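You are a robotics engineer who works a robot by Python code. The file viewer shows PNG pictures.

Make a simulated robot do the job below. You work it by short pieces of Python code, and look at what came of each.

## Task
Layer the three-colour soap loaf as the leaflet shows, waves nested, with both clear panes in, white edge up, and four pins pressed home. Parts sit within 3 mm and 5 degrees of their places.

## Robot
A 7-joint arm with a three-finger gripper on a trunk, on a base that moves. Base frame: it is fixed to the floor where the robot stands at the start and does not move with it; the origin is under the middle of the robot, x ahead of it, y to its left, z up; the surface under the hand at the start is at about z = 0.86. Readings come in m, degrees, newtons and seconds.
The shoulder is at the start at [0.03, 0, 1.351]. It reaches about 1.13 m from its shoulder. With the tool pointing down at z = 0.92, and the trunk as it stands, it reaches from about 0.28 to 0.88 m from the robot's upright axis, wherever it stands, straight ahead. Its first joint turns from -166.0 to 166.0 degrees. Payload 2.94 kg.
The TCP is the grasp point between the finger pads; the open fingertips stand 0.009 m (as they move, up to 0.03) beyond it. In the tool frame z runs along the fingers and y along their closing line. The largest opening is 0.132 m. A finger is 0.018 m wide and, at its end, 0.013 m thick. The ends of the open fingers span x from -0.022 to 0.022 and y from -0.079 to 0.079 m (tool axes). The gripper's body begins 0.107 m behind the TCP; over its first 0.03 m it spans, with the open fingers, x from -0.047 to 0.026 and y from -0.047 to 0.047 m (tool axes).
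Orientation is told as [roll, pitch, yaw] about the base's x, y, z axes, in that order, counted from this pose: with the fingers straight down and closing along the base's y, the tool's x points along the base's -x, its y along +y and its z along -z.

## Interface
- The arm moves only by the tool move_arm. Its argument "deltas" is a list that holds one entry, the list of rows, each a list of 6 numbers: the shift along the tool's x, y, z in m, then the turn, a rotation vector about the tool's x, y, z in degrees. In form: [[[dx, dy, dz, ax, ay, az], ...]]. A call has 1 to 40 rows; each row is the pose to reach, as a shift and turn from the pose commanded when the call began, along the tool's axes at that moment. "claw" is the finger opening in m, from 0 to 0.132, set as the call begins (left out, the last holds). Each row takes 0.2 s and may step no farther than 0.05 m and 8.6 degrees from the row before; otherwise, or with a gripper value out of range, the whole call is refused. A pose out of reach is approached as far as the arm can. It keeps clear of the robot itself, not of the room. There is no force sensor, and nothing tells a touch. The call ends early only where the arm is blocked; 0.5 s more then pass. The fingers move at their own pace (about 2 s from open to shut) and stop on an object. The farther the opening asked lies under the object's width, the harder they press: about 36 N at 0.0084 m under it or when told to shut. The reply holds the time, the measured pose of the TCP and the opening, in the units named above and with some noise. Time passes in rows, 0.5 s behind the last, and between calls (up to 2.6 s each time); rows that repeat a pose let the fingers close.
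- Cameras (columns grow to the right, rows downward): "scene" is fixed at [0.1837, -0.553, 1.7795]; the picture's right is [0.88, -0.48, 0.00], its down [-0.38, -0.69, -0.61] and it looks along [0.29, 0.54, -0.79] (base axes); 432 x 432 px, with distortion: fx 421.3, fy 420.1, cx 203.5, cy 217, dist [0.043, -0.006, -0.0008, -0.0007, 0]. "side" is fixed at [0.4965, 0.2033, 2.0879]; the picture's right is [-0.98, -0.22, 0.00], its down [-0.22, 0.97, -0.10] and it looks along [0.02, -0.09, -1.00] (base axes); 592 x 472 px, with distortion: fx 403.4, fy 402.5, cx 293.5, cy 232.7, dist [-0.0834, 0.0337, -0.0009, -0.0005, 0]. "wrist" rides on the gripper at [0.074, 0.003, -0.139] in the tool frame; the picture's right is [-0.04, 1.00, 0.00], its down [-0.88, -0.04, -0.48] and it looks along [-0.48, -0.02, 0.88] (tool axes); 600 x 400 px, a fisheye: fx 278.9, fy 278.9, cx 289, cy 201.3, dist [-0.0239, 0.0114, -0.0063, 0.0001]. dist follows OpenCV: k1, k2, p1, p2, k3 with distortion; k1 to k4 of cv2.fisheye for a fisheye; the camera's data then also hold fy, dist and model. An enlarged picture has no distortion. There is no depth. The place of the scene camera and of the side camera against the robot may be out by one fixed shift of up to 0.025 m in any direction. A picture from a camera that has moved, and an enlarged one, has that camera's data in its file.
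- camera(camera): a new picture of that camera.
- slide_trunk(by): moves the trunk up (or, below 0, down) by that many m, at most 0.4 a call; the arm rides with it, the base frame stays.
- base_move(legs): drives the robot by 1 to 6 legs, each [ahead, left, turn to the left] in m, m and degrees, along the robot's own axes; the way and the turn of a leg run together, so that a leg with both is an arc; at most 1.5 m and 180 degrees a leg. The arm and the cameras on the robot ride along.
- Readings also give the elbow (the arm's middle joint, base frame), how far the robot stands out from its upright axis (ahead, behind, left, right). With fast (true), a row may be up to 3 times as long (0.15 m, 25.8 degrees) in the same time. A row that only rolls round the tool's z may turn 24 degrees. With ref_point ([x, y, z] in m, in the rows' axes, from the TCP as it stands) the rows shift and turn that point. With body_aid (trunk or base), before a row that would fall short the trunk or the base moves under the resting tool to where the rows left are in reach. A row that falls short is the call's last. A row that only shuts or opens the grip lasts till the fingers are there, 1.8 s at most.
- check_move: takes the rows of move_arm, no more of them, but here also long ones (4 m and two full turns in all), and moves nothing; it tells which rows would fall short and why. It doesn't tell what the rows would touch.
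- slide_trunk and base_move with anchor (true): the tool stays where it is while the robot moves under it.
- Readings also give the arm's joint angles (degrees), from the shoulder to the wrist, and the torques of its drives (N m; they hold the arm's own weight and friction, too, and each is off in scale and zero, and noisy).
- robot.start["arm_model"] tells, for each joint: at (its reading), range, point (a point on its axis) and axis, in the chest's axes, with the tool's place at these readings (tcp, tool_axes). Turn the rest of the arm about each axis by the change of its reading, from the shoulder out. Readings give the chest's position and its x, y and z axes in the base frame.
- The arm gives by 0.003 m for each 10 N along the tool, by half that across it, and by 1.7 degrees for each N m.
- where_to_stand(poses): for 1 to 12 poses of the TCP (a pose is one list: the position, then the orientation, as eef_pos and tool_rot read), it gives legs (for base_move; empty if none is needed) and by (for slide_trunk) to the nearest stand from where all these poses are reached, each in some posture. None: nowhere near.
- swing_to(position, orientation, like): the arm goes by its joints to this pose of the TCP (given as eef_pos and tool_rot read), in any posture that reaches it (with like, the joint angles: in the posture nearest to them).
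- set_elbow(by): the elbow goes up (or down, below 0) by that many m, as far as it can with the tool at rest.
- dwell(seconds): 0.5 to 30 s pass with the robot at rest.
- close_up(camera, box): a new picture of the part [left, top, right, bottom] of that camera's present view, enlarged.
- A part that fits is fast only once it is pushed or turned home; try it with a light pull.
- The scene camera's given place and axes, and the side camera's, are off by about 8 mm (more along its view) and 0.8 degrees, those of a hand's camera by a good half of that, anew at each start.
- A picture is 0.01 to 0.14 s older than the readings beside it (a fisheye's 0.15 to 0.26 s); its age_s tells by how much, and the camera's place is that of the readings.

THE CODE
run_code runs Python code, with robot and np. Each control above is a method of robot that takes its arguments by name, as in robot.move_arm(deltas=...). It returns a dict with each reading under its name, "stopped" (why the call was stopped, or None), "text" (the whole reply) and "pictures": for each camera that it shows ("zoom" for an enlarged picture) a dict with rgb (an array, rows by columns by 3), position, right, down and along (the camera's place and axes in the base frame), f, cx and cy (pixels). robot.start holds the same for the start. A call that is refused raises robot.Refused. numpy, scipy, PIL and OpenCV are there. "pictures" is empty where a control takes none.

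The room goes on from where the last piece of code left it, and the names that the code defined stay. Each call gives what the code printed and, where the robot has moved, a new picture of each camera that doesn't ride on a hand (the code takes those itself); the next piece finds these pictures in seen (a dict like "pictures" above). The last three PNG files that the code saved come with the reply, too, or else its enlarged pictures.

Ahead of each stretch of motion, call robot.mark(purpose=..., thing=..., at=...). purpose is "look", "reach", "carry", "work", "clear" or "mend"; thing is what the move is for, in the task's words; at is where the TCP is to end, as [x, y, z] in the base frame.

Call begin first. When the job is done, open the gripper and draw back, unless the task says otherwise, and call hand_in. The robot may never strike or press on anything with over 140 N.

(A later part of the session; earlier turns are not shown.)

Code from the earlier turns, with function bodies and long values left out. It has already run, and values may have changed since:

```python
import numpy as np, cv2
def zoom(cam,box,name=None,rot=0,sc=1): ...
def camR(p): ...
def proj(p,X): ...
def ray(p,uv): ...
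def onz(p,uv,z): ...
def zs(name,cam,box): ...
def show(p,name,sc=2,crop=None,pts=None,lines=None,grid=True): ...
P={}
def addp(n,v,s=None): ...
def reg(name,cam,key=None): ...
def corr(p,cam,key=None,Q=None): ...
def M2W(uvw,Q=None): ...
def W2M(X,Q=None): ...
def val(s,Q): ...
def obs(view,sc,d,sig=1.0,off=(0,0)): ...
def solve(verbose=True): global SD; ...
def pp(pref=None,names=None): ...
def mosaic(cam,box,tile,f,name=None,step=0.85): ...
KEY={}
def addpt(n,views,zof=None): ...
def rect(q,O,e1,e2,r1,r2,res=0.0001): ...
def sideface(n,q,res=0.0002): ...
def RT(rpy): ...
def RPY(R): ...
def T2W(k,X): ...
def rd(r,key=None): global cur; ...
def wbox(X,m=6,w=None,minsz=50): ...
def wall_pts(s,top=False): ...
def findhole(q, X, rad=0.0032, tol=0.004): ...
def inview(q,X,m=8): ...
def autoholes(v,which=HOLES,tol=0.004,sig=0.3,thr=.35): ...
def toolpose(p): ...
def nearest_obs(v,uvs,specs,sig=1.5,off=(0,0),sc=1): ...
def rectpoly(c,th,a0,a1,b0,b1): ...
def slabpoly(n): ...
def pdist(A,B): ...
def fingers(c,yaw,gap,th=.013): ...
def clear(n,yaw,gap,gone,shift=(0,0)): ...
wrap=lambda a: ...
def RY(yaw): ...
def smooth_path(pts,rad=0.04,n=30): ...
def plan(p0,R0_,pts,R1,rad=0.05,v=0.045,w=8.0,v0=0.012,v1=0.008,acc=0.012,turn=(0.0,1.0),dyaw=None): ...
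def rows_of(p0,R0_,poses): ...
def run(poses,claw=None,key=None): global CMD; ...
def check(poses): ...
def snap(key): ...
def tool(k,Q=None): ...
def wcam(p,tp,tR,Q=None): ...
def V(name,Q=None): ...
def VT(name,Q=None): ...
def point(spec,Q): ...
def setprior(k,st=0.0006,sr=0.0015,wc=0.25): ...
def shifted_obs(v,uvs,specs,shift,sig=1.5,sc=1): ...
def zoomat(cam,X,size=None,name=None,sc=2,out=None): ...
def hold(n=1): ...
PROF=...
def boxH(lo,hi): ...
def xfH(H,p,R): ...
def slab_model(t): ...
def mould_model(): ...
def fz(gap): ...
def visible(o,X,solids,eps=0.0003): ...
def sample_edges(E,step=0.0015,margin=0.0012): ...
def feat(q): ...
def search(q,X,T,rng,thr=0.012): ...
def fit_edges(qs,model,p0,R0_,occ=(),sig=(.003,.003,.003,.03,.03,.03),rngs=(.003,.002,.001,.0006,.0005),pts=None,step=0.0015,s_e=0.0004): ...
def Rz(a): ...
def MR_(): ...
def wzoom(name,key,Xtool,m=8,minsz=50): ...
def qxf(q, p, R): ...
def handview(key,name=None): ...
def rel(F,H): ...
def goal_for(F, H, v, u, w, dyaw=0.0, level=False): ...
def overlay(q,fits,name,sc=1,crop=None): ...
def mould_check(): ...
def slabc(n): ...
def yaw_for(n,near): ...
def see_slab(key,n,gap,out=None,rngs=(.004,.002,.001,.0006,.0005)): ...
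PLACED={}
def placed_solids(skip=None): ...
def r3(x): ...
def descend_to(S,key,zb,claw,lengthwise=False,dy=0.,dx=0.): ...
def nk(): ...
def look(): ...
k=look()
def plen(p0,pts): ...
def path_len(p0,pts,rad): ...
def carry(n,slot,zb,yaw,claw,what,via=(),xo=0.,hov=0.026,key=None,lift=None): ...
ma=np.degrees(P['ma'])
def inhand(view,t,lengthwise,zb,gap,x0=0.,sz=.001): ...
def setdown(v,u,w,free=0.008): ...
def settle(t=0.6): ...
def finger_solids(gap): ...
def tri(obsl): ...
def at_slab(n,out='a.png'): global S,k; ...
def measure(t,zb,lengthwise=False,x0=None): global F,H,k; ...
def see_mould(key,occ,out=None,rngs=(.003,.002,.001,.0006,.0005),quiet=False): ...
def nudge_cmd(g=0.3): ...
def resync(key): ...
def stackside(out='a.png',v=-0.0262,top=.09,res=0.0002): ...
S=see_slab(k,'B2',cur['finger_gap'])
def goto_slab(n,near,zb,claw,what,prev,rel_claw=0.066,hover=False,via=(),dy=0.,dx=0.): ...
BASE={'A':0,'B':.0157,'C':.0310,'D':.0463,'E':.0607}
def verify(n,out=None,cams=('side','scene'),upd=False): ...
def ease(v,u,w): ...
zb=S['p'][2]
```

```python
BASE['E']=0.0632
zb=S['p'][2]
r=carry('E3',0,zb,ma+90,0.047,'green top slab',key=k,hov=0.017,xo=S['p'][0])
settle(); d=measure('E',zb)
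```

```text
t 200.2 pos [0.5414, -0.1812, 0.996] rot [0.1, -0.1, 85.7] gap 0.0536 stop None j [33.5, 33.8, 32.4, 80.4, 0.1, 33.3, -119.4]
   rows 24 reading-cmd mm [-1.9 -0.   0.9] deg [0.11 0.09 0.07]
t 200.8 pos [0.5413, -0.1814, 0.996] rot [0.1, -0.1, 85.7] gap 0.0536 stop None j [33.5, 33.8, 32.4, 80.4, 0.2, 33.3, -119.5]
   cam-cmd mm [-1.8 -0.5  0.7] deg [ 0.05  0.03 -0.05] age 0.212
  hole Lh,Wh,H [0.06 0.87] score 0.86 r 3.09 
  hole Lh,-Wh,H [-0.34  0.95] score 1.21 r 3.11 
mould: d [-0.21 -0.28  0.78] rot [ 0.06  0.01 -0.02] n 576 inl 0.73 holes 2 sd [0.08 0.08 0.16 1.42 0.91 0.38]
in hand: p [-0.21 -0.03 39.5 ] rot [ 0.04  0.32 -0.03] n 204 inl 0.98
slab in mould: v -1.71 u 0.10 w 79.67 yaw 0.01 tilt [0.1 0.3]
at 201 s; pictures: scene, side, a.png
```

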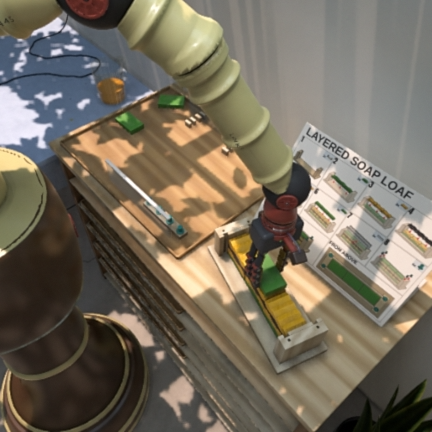

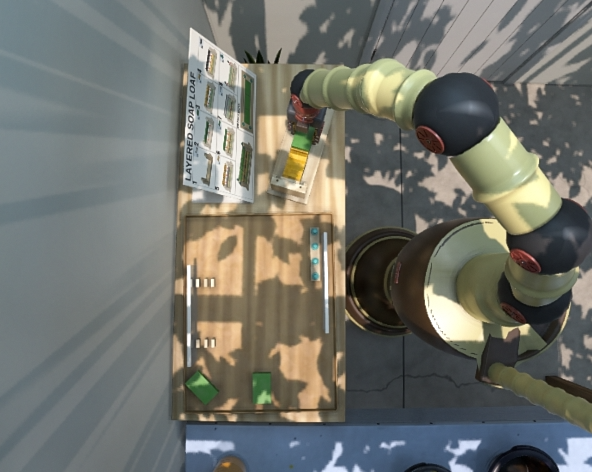

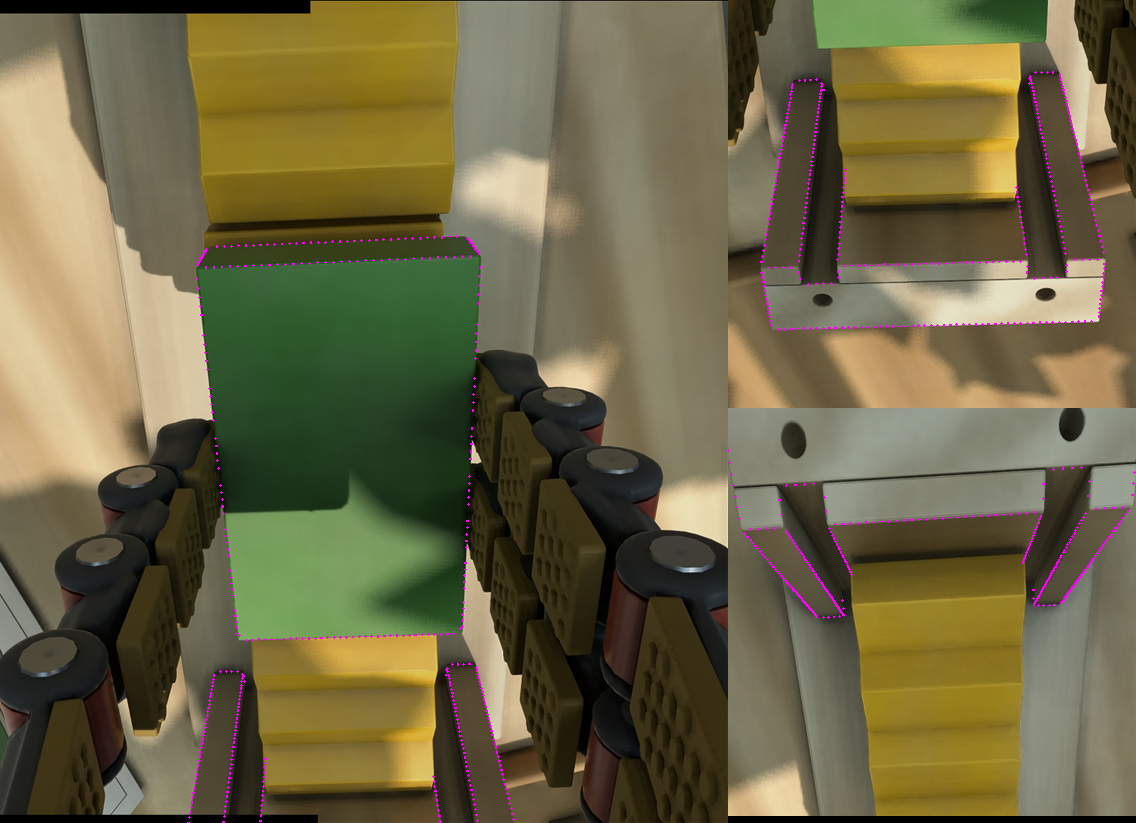

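```python
r=setdown(-0.0002,0.0001,BASE['E']+0.0002); settle(.5); d=measure('E',zb); print(cur['joint torques'])
```

```text
t 201.8 pos [0.5445, -0.1818, 0.9802] rot [0.0, 0.0, 85.7] gap 0.0536 stop None j [33.4, 35.5, 32.7, 79.3, 0.2, 32.2, -119.4]
   rows 4 reading-cmd mm [-0.4 -0.5  1.4] deg [-0.    0.    0.08]
t 202.3 pos [0.5444, -0.1818, 0.9802] rot [-0.1, 0.0, 85.7] gap 0.0536 stop None j [33.5, 35.6, 32.6, 79.2, 0.2, 32.2, -119.4]
   cam-cmd mm [-0.9 -0.2  3.2] deg [ 0.03 -0.12  0.03] age 0.197
  hole Lh,Wh,H [0.48 2.91] score 0.86 r 3.13 
  hole Lh,-Wh,H [-0.33  2.94] score 1.20 r 3.14 
mould: d [0.03 0.16 1.82] rot [ 0.01 -0.02 -0.04] n 315 inl 0.83 holes 2 sd [0.26 0.25 0.31 1.88 1.29 2.08]
in hand: p [-0.36 -0.02 39.66] rot [ 0.03  0.27 -0.  ] n 204 inl 0.98
slab in mould: v 1.01 u -0.23 w 63.61 yaw 0.09 tilt [-0.06  0.26]
[0.64, -40.57, -24.17, -10.07, -0.15, -0.27, 0.0]
at 202 s; pictures: scene, side, a.png
```

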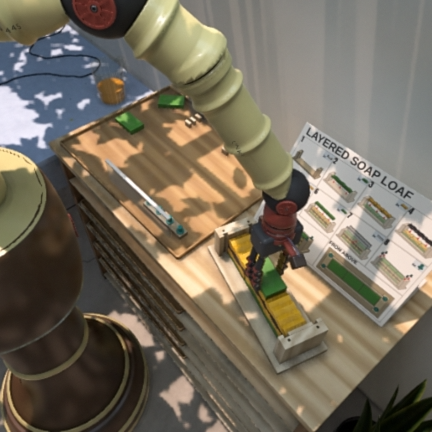

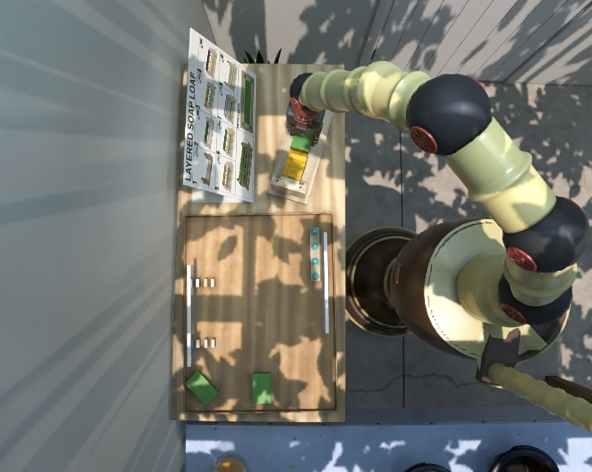

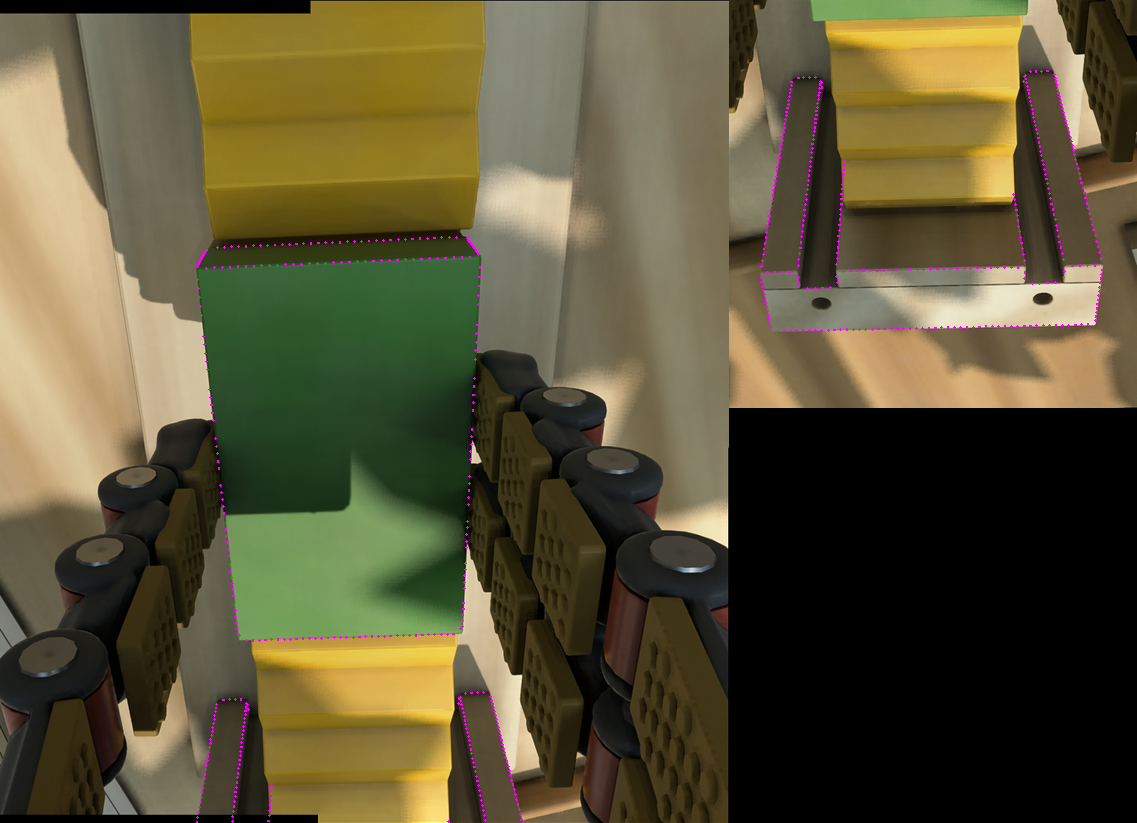

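```python
PLACED['E3']=(0.0009,0.0,0.0634)
goto_slab('E2',103,0.0380,0.066,'green top slab','green top slab')
at_slab('E2'); verify('E3','b.png',upd=True);
```

```text
t 203.3 pos [0.5434, -0.1819, 0.9771] rot [0.0, 0.0, 85.7] gap 0.0661 stop None j [33.4, 35.5, 32.8, 79.4, 0.2, 32.0, -119.4]
   rows 1 reading-cmd mm [-1.5 -0.6 -1.7] deg [-0.    0.    0.08]
t 209.3 pos [0.5066, 0.5721, 0.9011] rot [0.0, -0.2, 103.1] gap 0.0661 stop None j [-41.1, 44.7, 33.9, 72.1, 0.2, 28.9, -62.3]
   rows 24 reading-cmd mm [-1.6  1.1 -1.2] deg [0.19 0.05 0.05]
t 209.8 pos [0.5067, 0.5716, 0.901] rot [0.0, -0.2, 103.1] gap 0.0661 stop None j [-41.0, 44.7, 33.9, 72.1, 0.2, 28.9, -62.3]
   cam-cmd mm [-2.  -0.3 -1.3] deg [ 0.02 -0.06 -0.09] age 0.225
E2 seen: d [ 0.69  0.85 -0.71] rot [-0.    0.14  0.04] n 204 inl 0.93 tool frame [-0.  -0.8 37.4]
angle in tool -0.05
E3 placed at v 1.12 u -0.21 w 63.49 yaw -0.02 tilt [-0.01 -0.03] n 426 inl 0.74
at 210 s; pictures: scene, side, a.png, b.png
```

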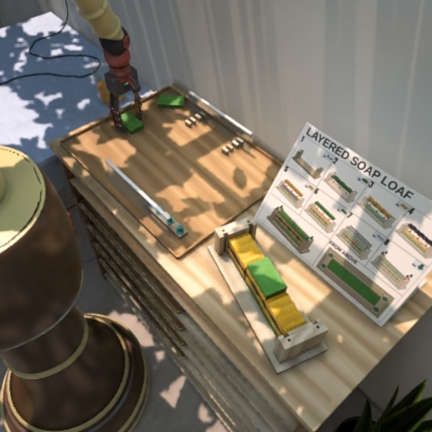

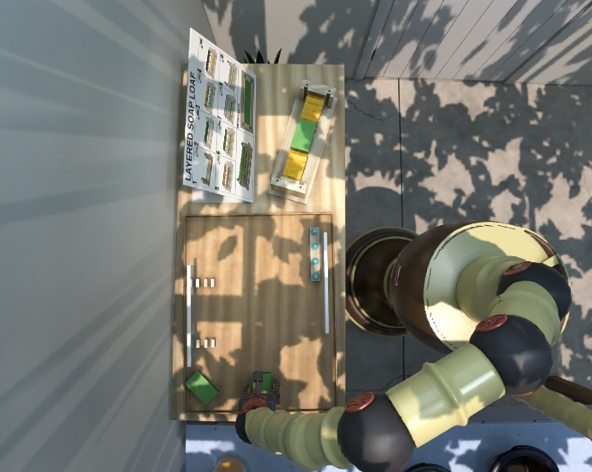

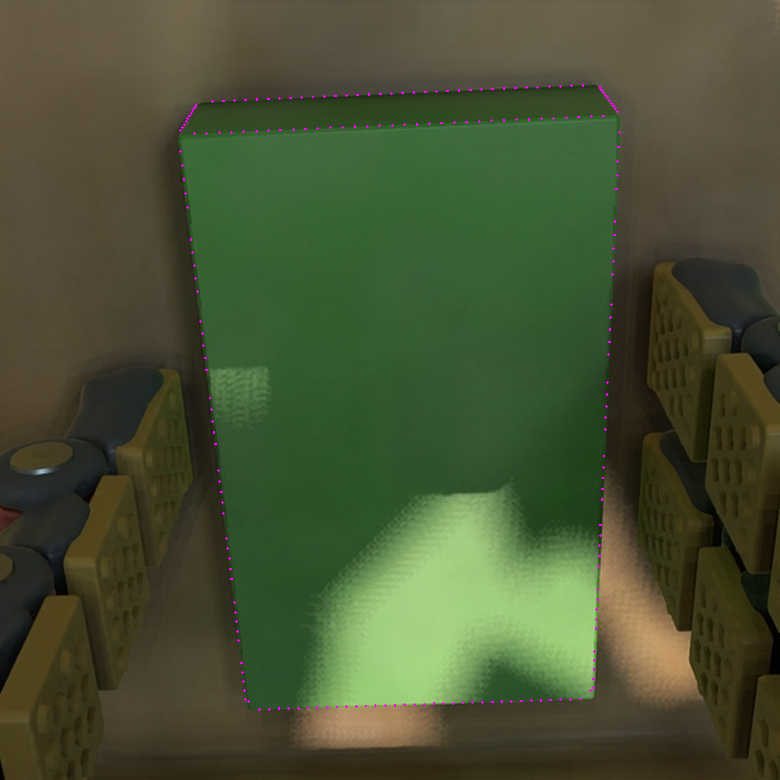

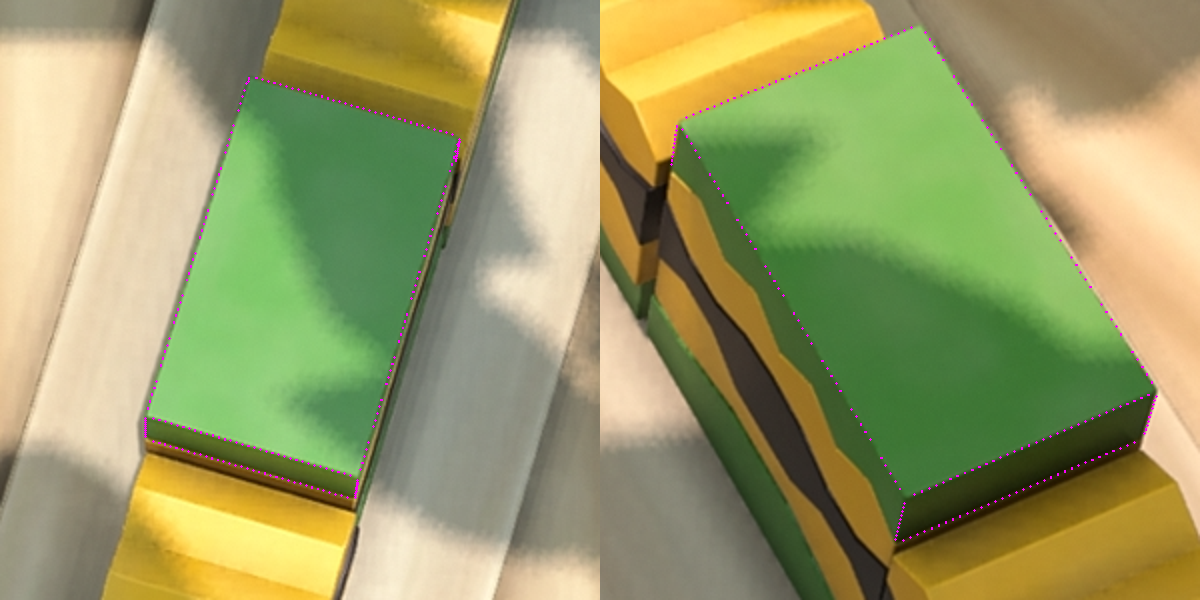

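```python
zb=S['p'][2]
r=carry('E2',-1,zb,ma+90,0.047,'green top slab',key=k,hov=0.026,xo=S['p'][0])
settle(); d=measure('E',zb)
```

```text
t 216.9 pos [0.5367, -0.2686, 1.0037] rot [0.0, 0.0, 85.6] gap 0.0533 stop None j [40.1, 38.3, 30.2, 72.3, 0.3, 38.9, -126.1]
   rows 26 reading-cmd mm [-0.  -1.   1.1] deg [-0.    0.   -0.03]
t 217.6 pos [0.5369, -0.2688, 1.0038] rot [0.0, -0.1, 85.6] gap 0.0533 stop None j [40.1, 38.3, 30.2, 72.3, 0.3, 39.0, -126.1]
   cam-cmd mm [-1.7 -0.8  2.1] deg [ 0.24 -0.07 -0.07] age 0.209
  hole Lh,Wh,H [0.   1.47] score 0.94 r 3.09 
  hole Lh,-Wh,H [-0.31  1.61] score 1.23 r 3.09 
  hole -Lh,Wh,H [0.   0.22] score 0.75 r 3.12 
  hole -Lh,-Wh,H [-0.44  0.24] score 1.18 r 3.09 
mould: d [-0.22 -0.    1.  ] rot [-0.08  0.03 -0.01] n 534 inl 0.69 holes 4 sd [0.07 0.06 0.09 0.53 0.82 0.16]
in hand: p [ 0.4 -0.1 37.6] rot [ 0.02  0.31 -0.03] n 204 inl 0.90
slab in mould: v -0.26 u -88.13 w 89.51 yaw -0.06 tilt [-0.04  0.07]
at 218 s; pictures: scene, side, a.png
```

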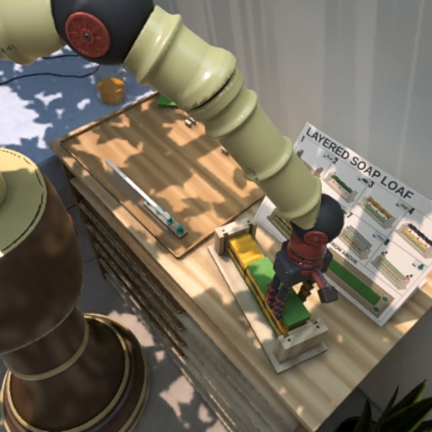

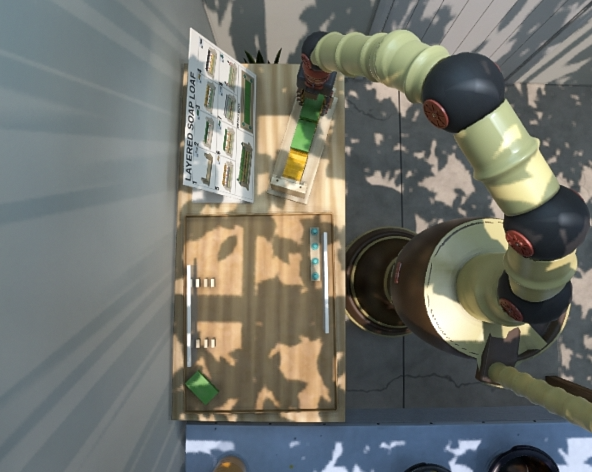

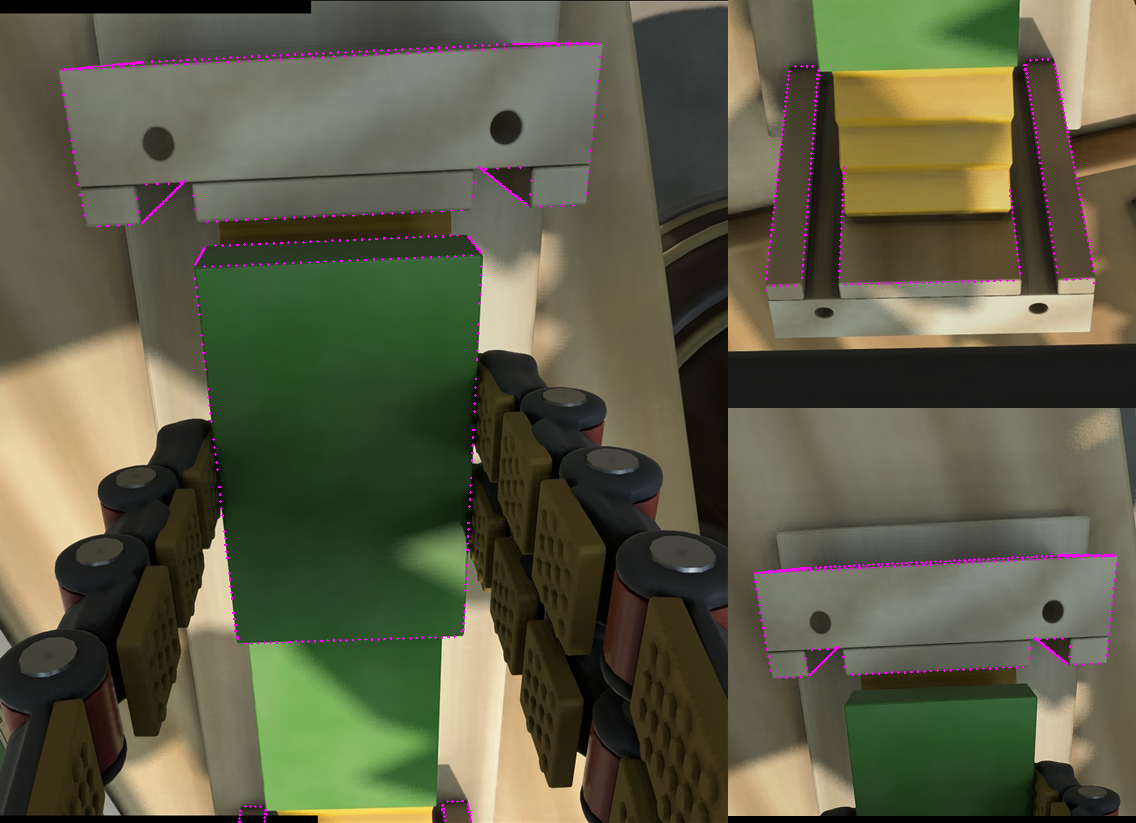

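```python
r=setdown(0.0001,-0.0906,BASE['E']+0.0000,free=.004); settle(.5); d=measure('E',zb); print(cur['joint torques'])
```

```text
t 219.2 pos [0.537, -0.2705, 0.9793] rot [0.0, -0.1, 85.6] gap 0.0533 stop None j [40.2, 41.8, 28.6, 72.4, 0.3, 37.1, -126.3]
   rows 6 reading-cmd mm [ 0.1 -0.3  3.1] deg [ 0.1  -0.01 -0.09]
t 219.7 pos [0.537, -0.2709, 0.9791] rot [0.0, -0.1, 85.6] gap 0.0533 stop None j [40.3, 41.8, 28.6, 72.3, 0.4, 37.1, -126.3]
   cam-cmd mm [-1.2 -1.2  3.1] deg [ 0.17 -0.08 -0.08] age 0.222
  hole -Lh,Wh,H [0.32 0.3 ] score 0.76 r 3.13 
  hole -Lh,-Wh,H [-0.52  0.28] score 1.18 r 3.13 
mould: d [-0.08 -0.16  1.5 ] rot [-0.14 -0.01  0.  ] n 430 inl 0.75 holes 2 sd [0.11 0.08 0.17 0.84 1.62 0.4 ]
in hand: p [ 1.23 -0.07 36.94] rot [ 0.01 -0.33  0.03] n 151 inl 0.91
slab in mould: v 0.10 u -91.34 w 64.59 yaw 0.00 tilt [-0.01 -0.61]
[-0.21, -47.64, -26.82, -11.19, -0.11, -0.1, 0.04]
at 220 s; pictures: scene, side, a.png
```

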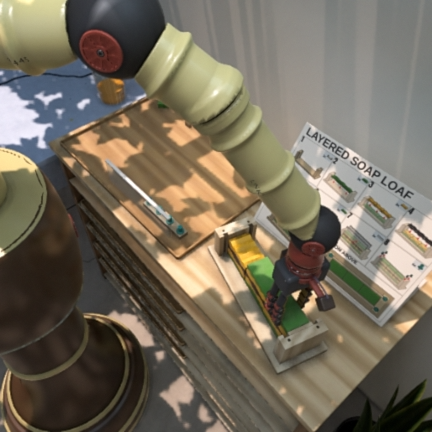

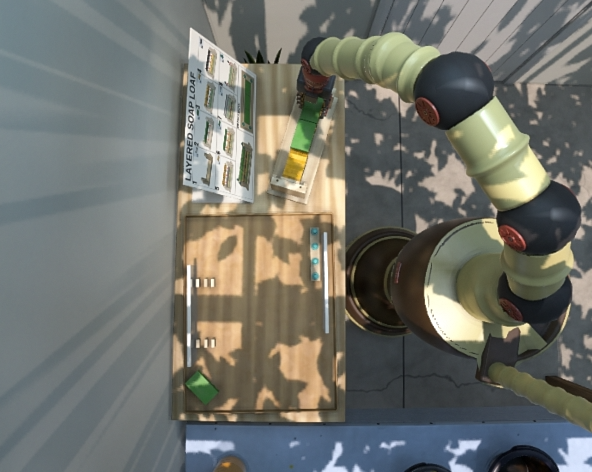

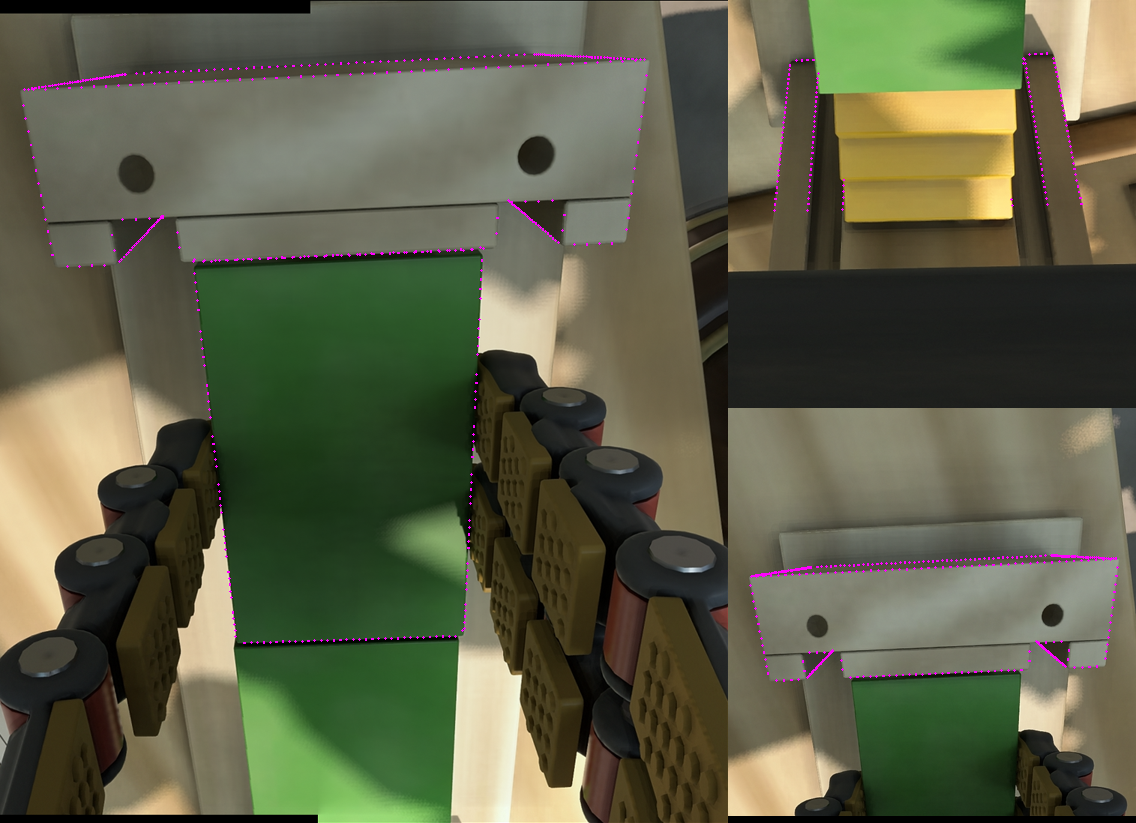

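```python
PLACED['E2']=(0.0001,-0.0906,0.0635)
y=yaw_for('E1',-33); print(clear('E1',y,.064,[n for n in KEY if n!='E1'],(RY(y)@[.005,0,0])[:2]))
goto_slab('E1',-33,0.0395,0.064,'green top slab','green top slab',rel_claw=0.064,dx=0.005,via=[(0.60,0.25)])
at_slab('E1'); verify('E2','b.png',upd=True);
```

```text
[(5.2, 'rim3'), (63.4, 'paneF')]
t 220.5 pos [0.5373, -0.2707, 0.9792] rot [0.0, -0.1, 85.6] gap 0.0643 stop None j [40.2, 41.9, 28.5, 72.2, 0.3, 37.2, -126.3]
   rows 1 reading-cmd mm [ 0.4 -0.5  3. ] deg [ 0.1  -0.01 -0.09]
t 227.1 pos [0.6776, 0.6121, 0.9035] rot [0.0, 0.1, -32.7] gap 0.0643 stop None j [-35.1, 68.8, 16.9, 43.5, 0.1, 50.4, 67.5]
   rows 27 reading-cmd mm [-0.7  1.  -0.3] deg [0.05 0.08 0.19]
t 227.7 pos [0.6776, 0.6123, 0.9033] rot [-0.1, 0.1, -32.7] gap 0.0643 stop None j [-35.1, 68.9, 16.9, 43.4, 0.1, 50.5, 67.6]
   cam-cmd mm [-0.6  0.8 -0.1] deg [-0.01  0.14  0.2 ] age 0.208
E1 seen: d [ 0.08 -0.93 -0.12] rot [-0.02 -0.16 -0.17] n 203 inl 0.86 tool frame [-6.1  0.5 39.3]
angle in tool 0.36
E2 placed at v 0.02 u -90.66 w 62.76 yaw -0.04 tilt [-0.   -0.05] n 339 inl 0.78
at 228 s; pictures: scene, side, a.png, b.png
```

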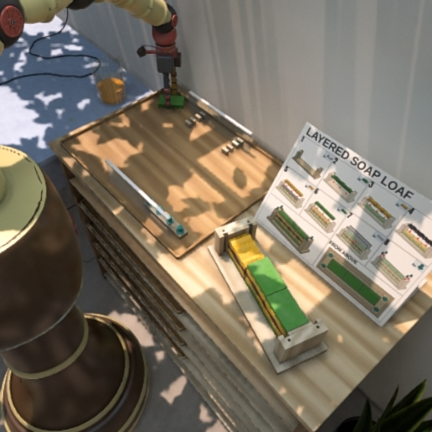

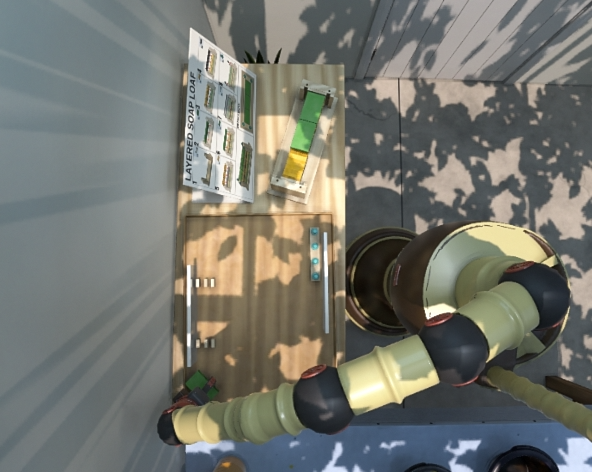

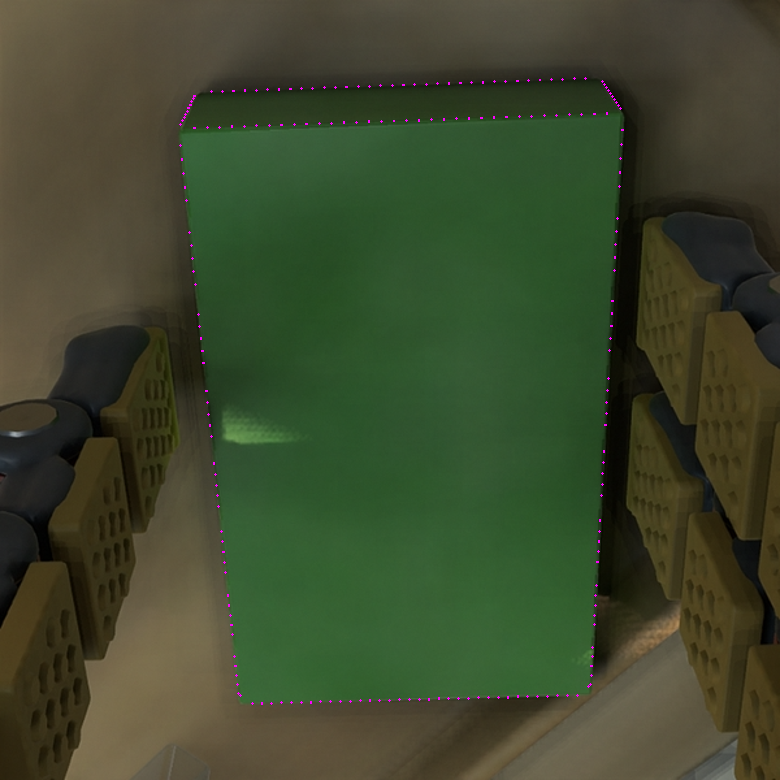

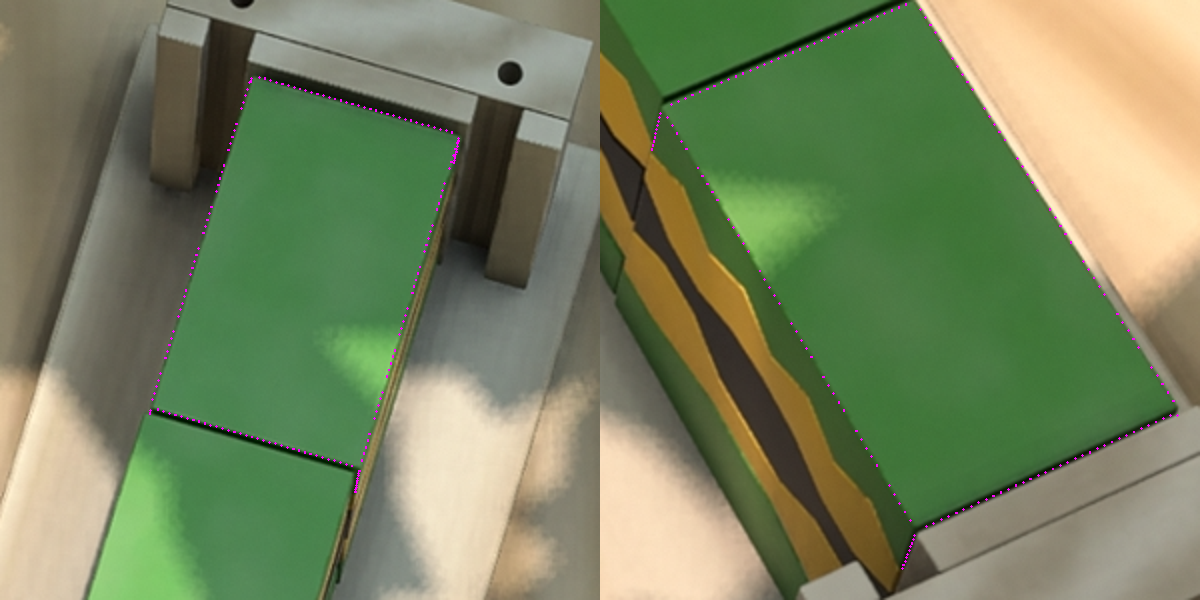

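```python
zb=S['p'][2]
r=carry('E1',1,zb,ma-90,0.047,'green top slab',key=k,hov=0.027,xo=S['p'][0],via=[(0.60,0.35)])
settle(); d=measure('E',zb)
```

```text
t 234.2 pos [0.5501, -0.089, 1.0054] rot [-0.1, 0.0, -94.5] gap 0.0537 stop None j [25.4, 27.6, 36.0, 85.7, 0.2, 30.4, 68.6]
   rows 23 reading-cmd mm [-0.3 -0.3 -0. ] deg [ 0.01  0.1  -0.13]
t 234.8 pos [0.55, -0.0891, 1.0054] rot [-0.1, 0.1, -94.5] gap 0.0537 stop None j [25.5, 27.6, 36.0, 85.7, 0.2, 30.3, 68.5]
   cam-cmd mm [-1.1  0.  -0.4] deg [0.17 0.07 0.01] age 0.224
  hole Lh,Wh,H [0.37 0.24] score 0.42 r 3.16 
  hole Lh,-Wh,H [0.17 0.37] score 0.74 r 3.11 
  hole -Lh,Wh,H [-0.26  0.63] score 1.15 r 3.08 
  hole -Lh,-Wh,H [-0.25  0.55] score 1.29 r 3.09 
mould: d [-0.08  0.6   0.26] rot [ 0.14  0.06 -0.1 ] n 500 inl 0.79 holes 4 sd [0.07 0.06 0.09 0.52 0.81 0.16]
in hand: p [-6.57 -0.13 39.44] rot [ 0.05  0.26 -0.11] n 203 inl 0.87
slab in mould: v -1.05 u 85.60 w 89.36 yaw -0.08 tilt [-0.02 -0.25]
at 235 s; pictures: scene, side, a.png
```

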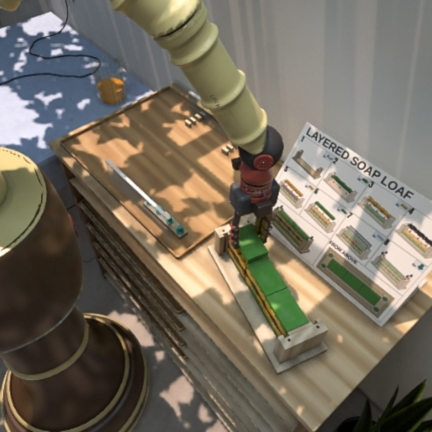

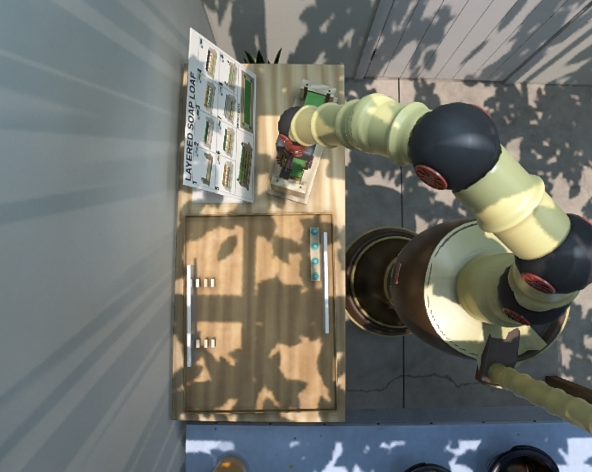

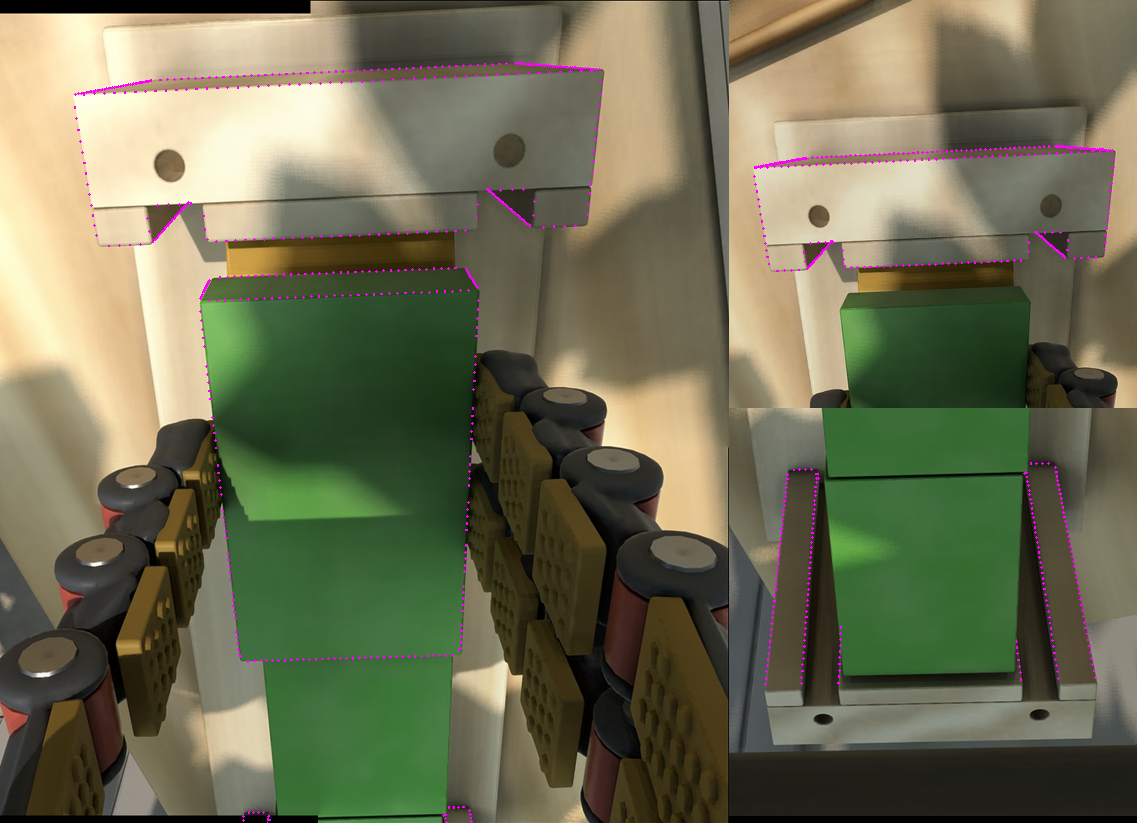

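```python
r=setdown(-0.0003,0.0908,BASE['E']-0.0002,free=.003); settle(.5); d=measure('E',zb); print(cur['joint torques'])
```

```text
t 236.2 pos [0.5515, -0.0831, 0.9786] rot [-0.1, 0.2, -94.4] gap 0.0537 stop None j [24.9, 30.2, 36.7, 84.4, 0.4, 28.6, 69.0]
   rows 6 reading-cmd mm [-0.   0.5 -0.5] deg [ 0.21  0.08 -0.11]
t 236.7 pos [0.5515, -0.0831, 0.9786] rot [-0.1, 0.2, -94.4] gap 0.0537 stop None j [24.9, 30.2, 36.7, 84.3, 0.4, 28.6, 69.0]
   cam-cmd mm [0.2 0.8 0.3] deg [ 0.24  0.2  -0.09] age 0.198
  hole Lh,Wh,H [-0.    0.27] score 0.44 r 3.15 
  hole Lh,-Wh,H [0.01 0.36] score 0.78 r 3.09 
mould: d [-0.11  0.57 -0.4 ] rot [ 0.16 -0.03 -0.06] n 409 inl 0.87 holes 2 sd [0.11 0.08 0.19 0.93 1.6  0.4 ]
in hand: p [-6.72 -0.13 39.39] rot [ 0.03  0.22 -0.09] n 149 inl 0.97
slab in mould: v 0.60 u 91.57 w 63.77 yaw -0.06 tilt [ 0.15 -0.27]
[0.11, -39.94, -24.21, -9.82, -0.08, -0.54, 0.02]
at 237 s; pictures: scene, side, a.png
```

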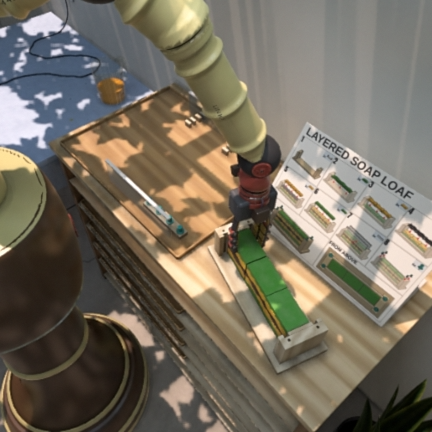

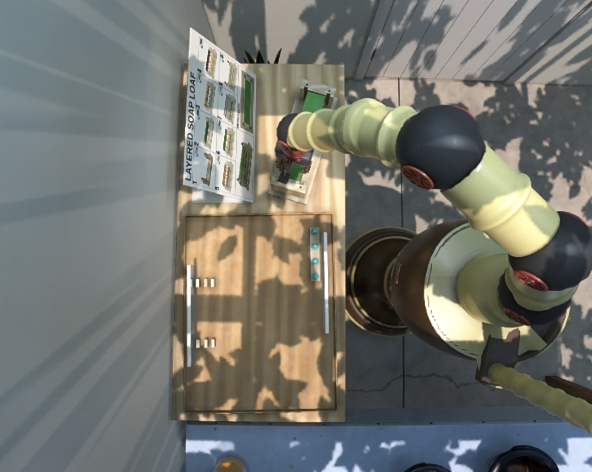

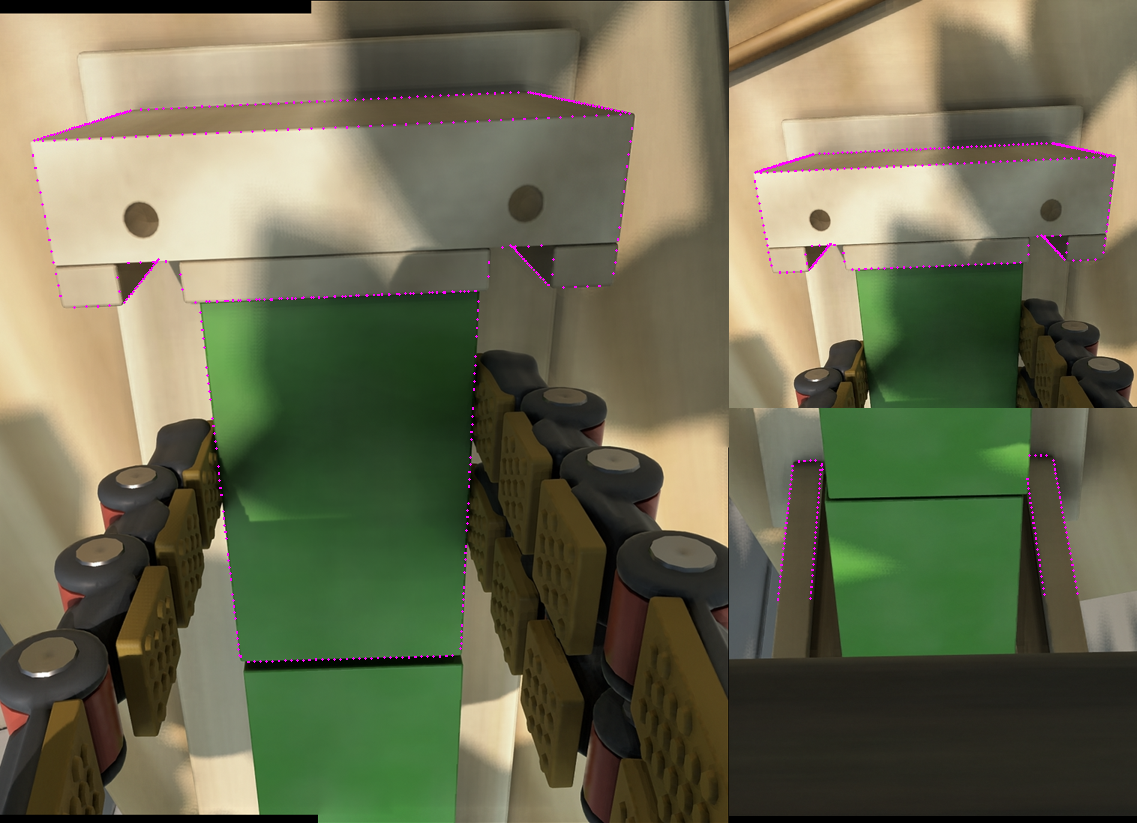

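```python
PLACED['E1']=(0.0006,0.0916,0.0634)
q=V('w9_pins'); print('bottom corners',onz(q,np.array([(303,377),(291,461)])/.9,P['tz']),np.linalg.norm(np.diff(onz(q,np.array([(303,375),(291,463)])/.9,P['tz']),axis=0)))
for z in(.947,.948,.949): 
    X=onz(q,np.array([(1200,245),(1185,441)])/.9,z); d=np.array([P['N1_x']-P['N0_x'],P['N1_y']-P['N0_y']]); n=np.array([d[1],-d[0]])/np.linalg.norm(d); print(z,(X[:,:2]-[P['N0_x'],P['N0_y']])@n)
print([(n,round(P[n],4)) for n in P if n[0] in 'NF' and n[1] in '01'],P['pz'])
zoomat('scene',point('N0',P)-[0,0,.03],name='cN0',out='a.png',sc=2.4); zoomat('scene',point('F0',P)-[0,0,.03],name='cF0',out='b.png',sc=2.4)
zoomat('side',point('N0',P),name='sN0'); c=proj(V('sN0'),point('N0',P))[0].astype(int); show('sN0','c.png',6,(c[0]-90,c[1]-60,c[0]+60,c[1]+90))
```

```text
bottom corners [[0.4198 0.0827 0.8643]
 [0.4277 0.0842 0.8643]] 0.008451454721280328
0.947 [-0.0049  0.004 ]
0.948 [-0.0047  0.0042]
0.949 [-0.0044  0.0043]
[('N0_x', np.float64(0.4239)), ('N0_y', np.float64(0.0841)), ('N1_x', np.float64(0.3605)), ('N1_y', np.float64(0.3635)), ('F0_x', np.float64(0.7853)), ('F0_y', np.float64(0.2581)), ('F1_x', np.float64(0.7205)), ('F1_y', np.float64(0.5367))] 0.947213289872227
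at 237 s; pictures: a.png, b.png, c.png
```

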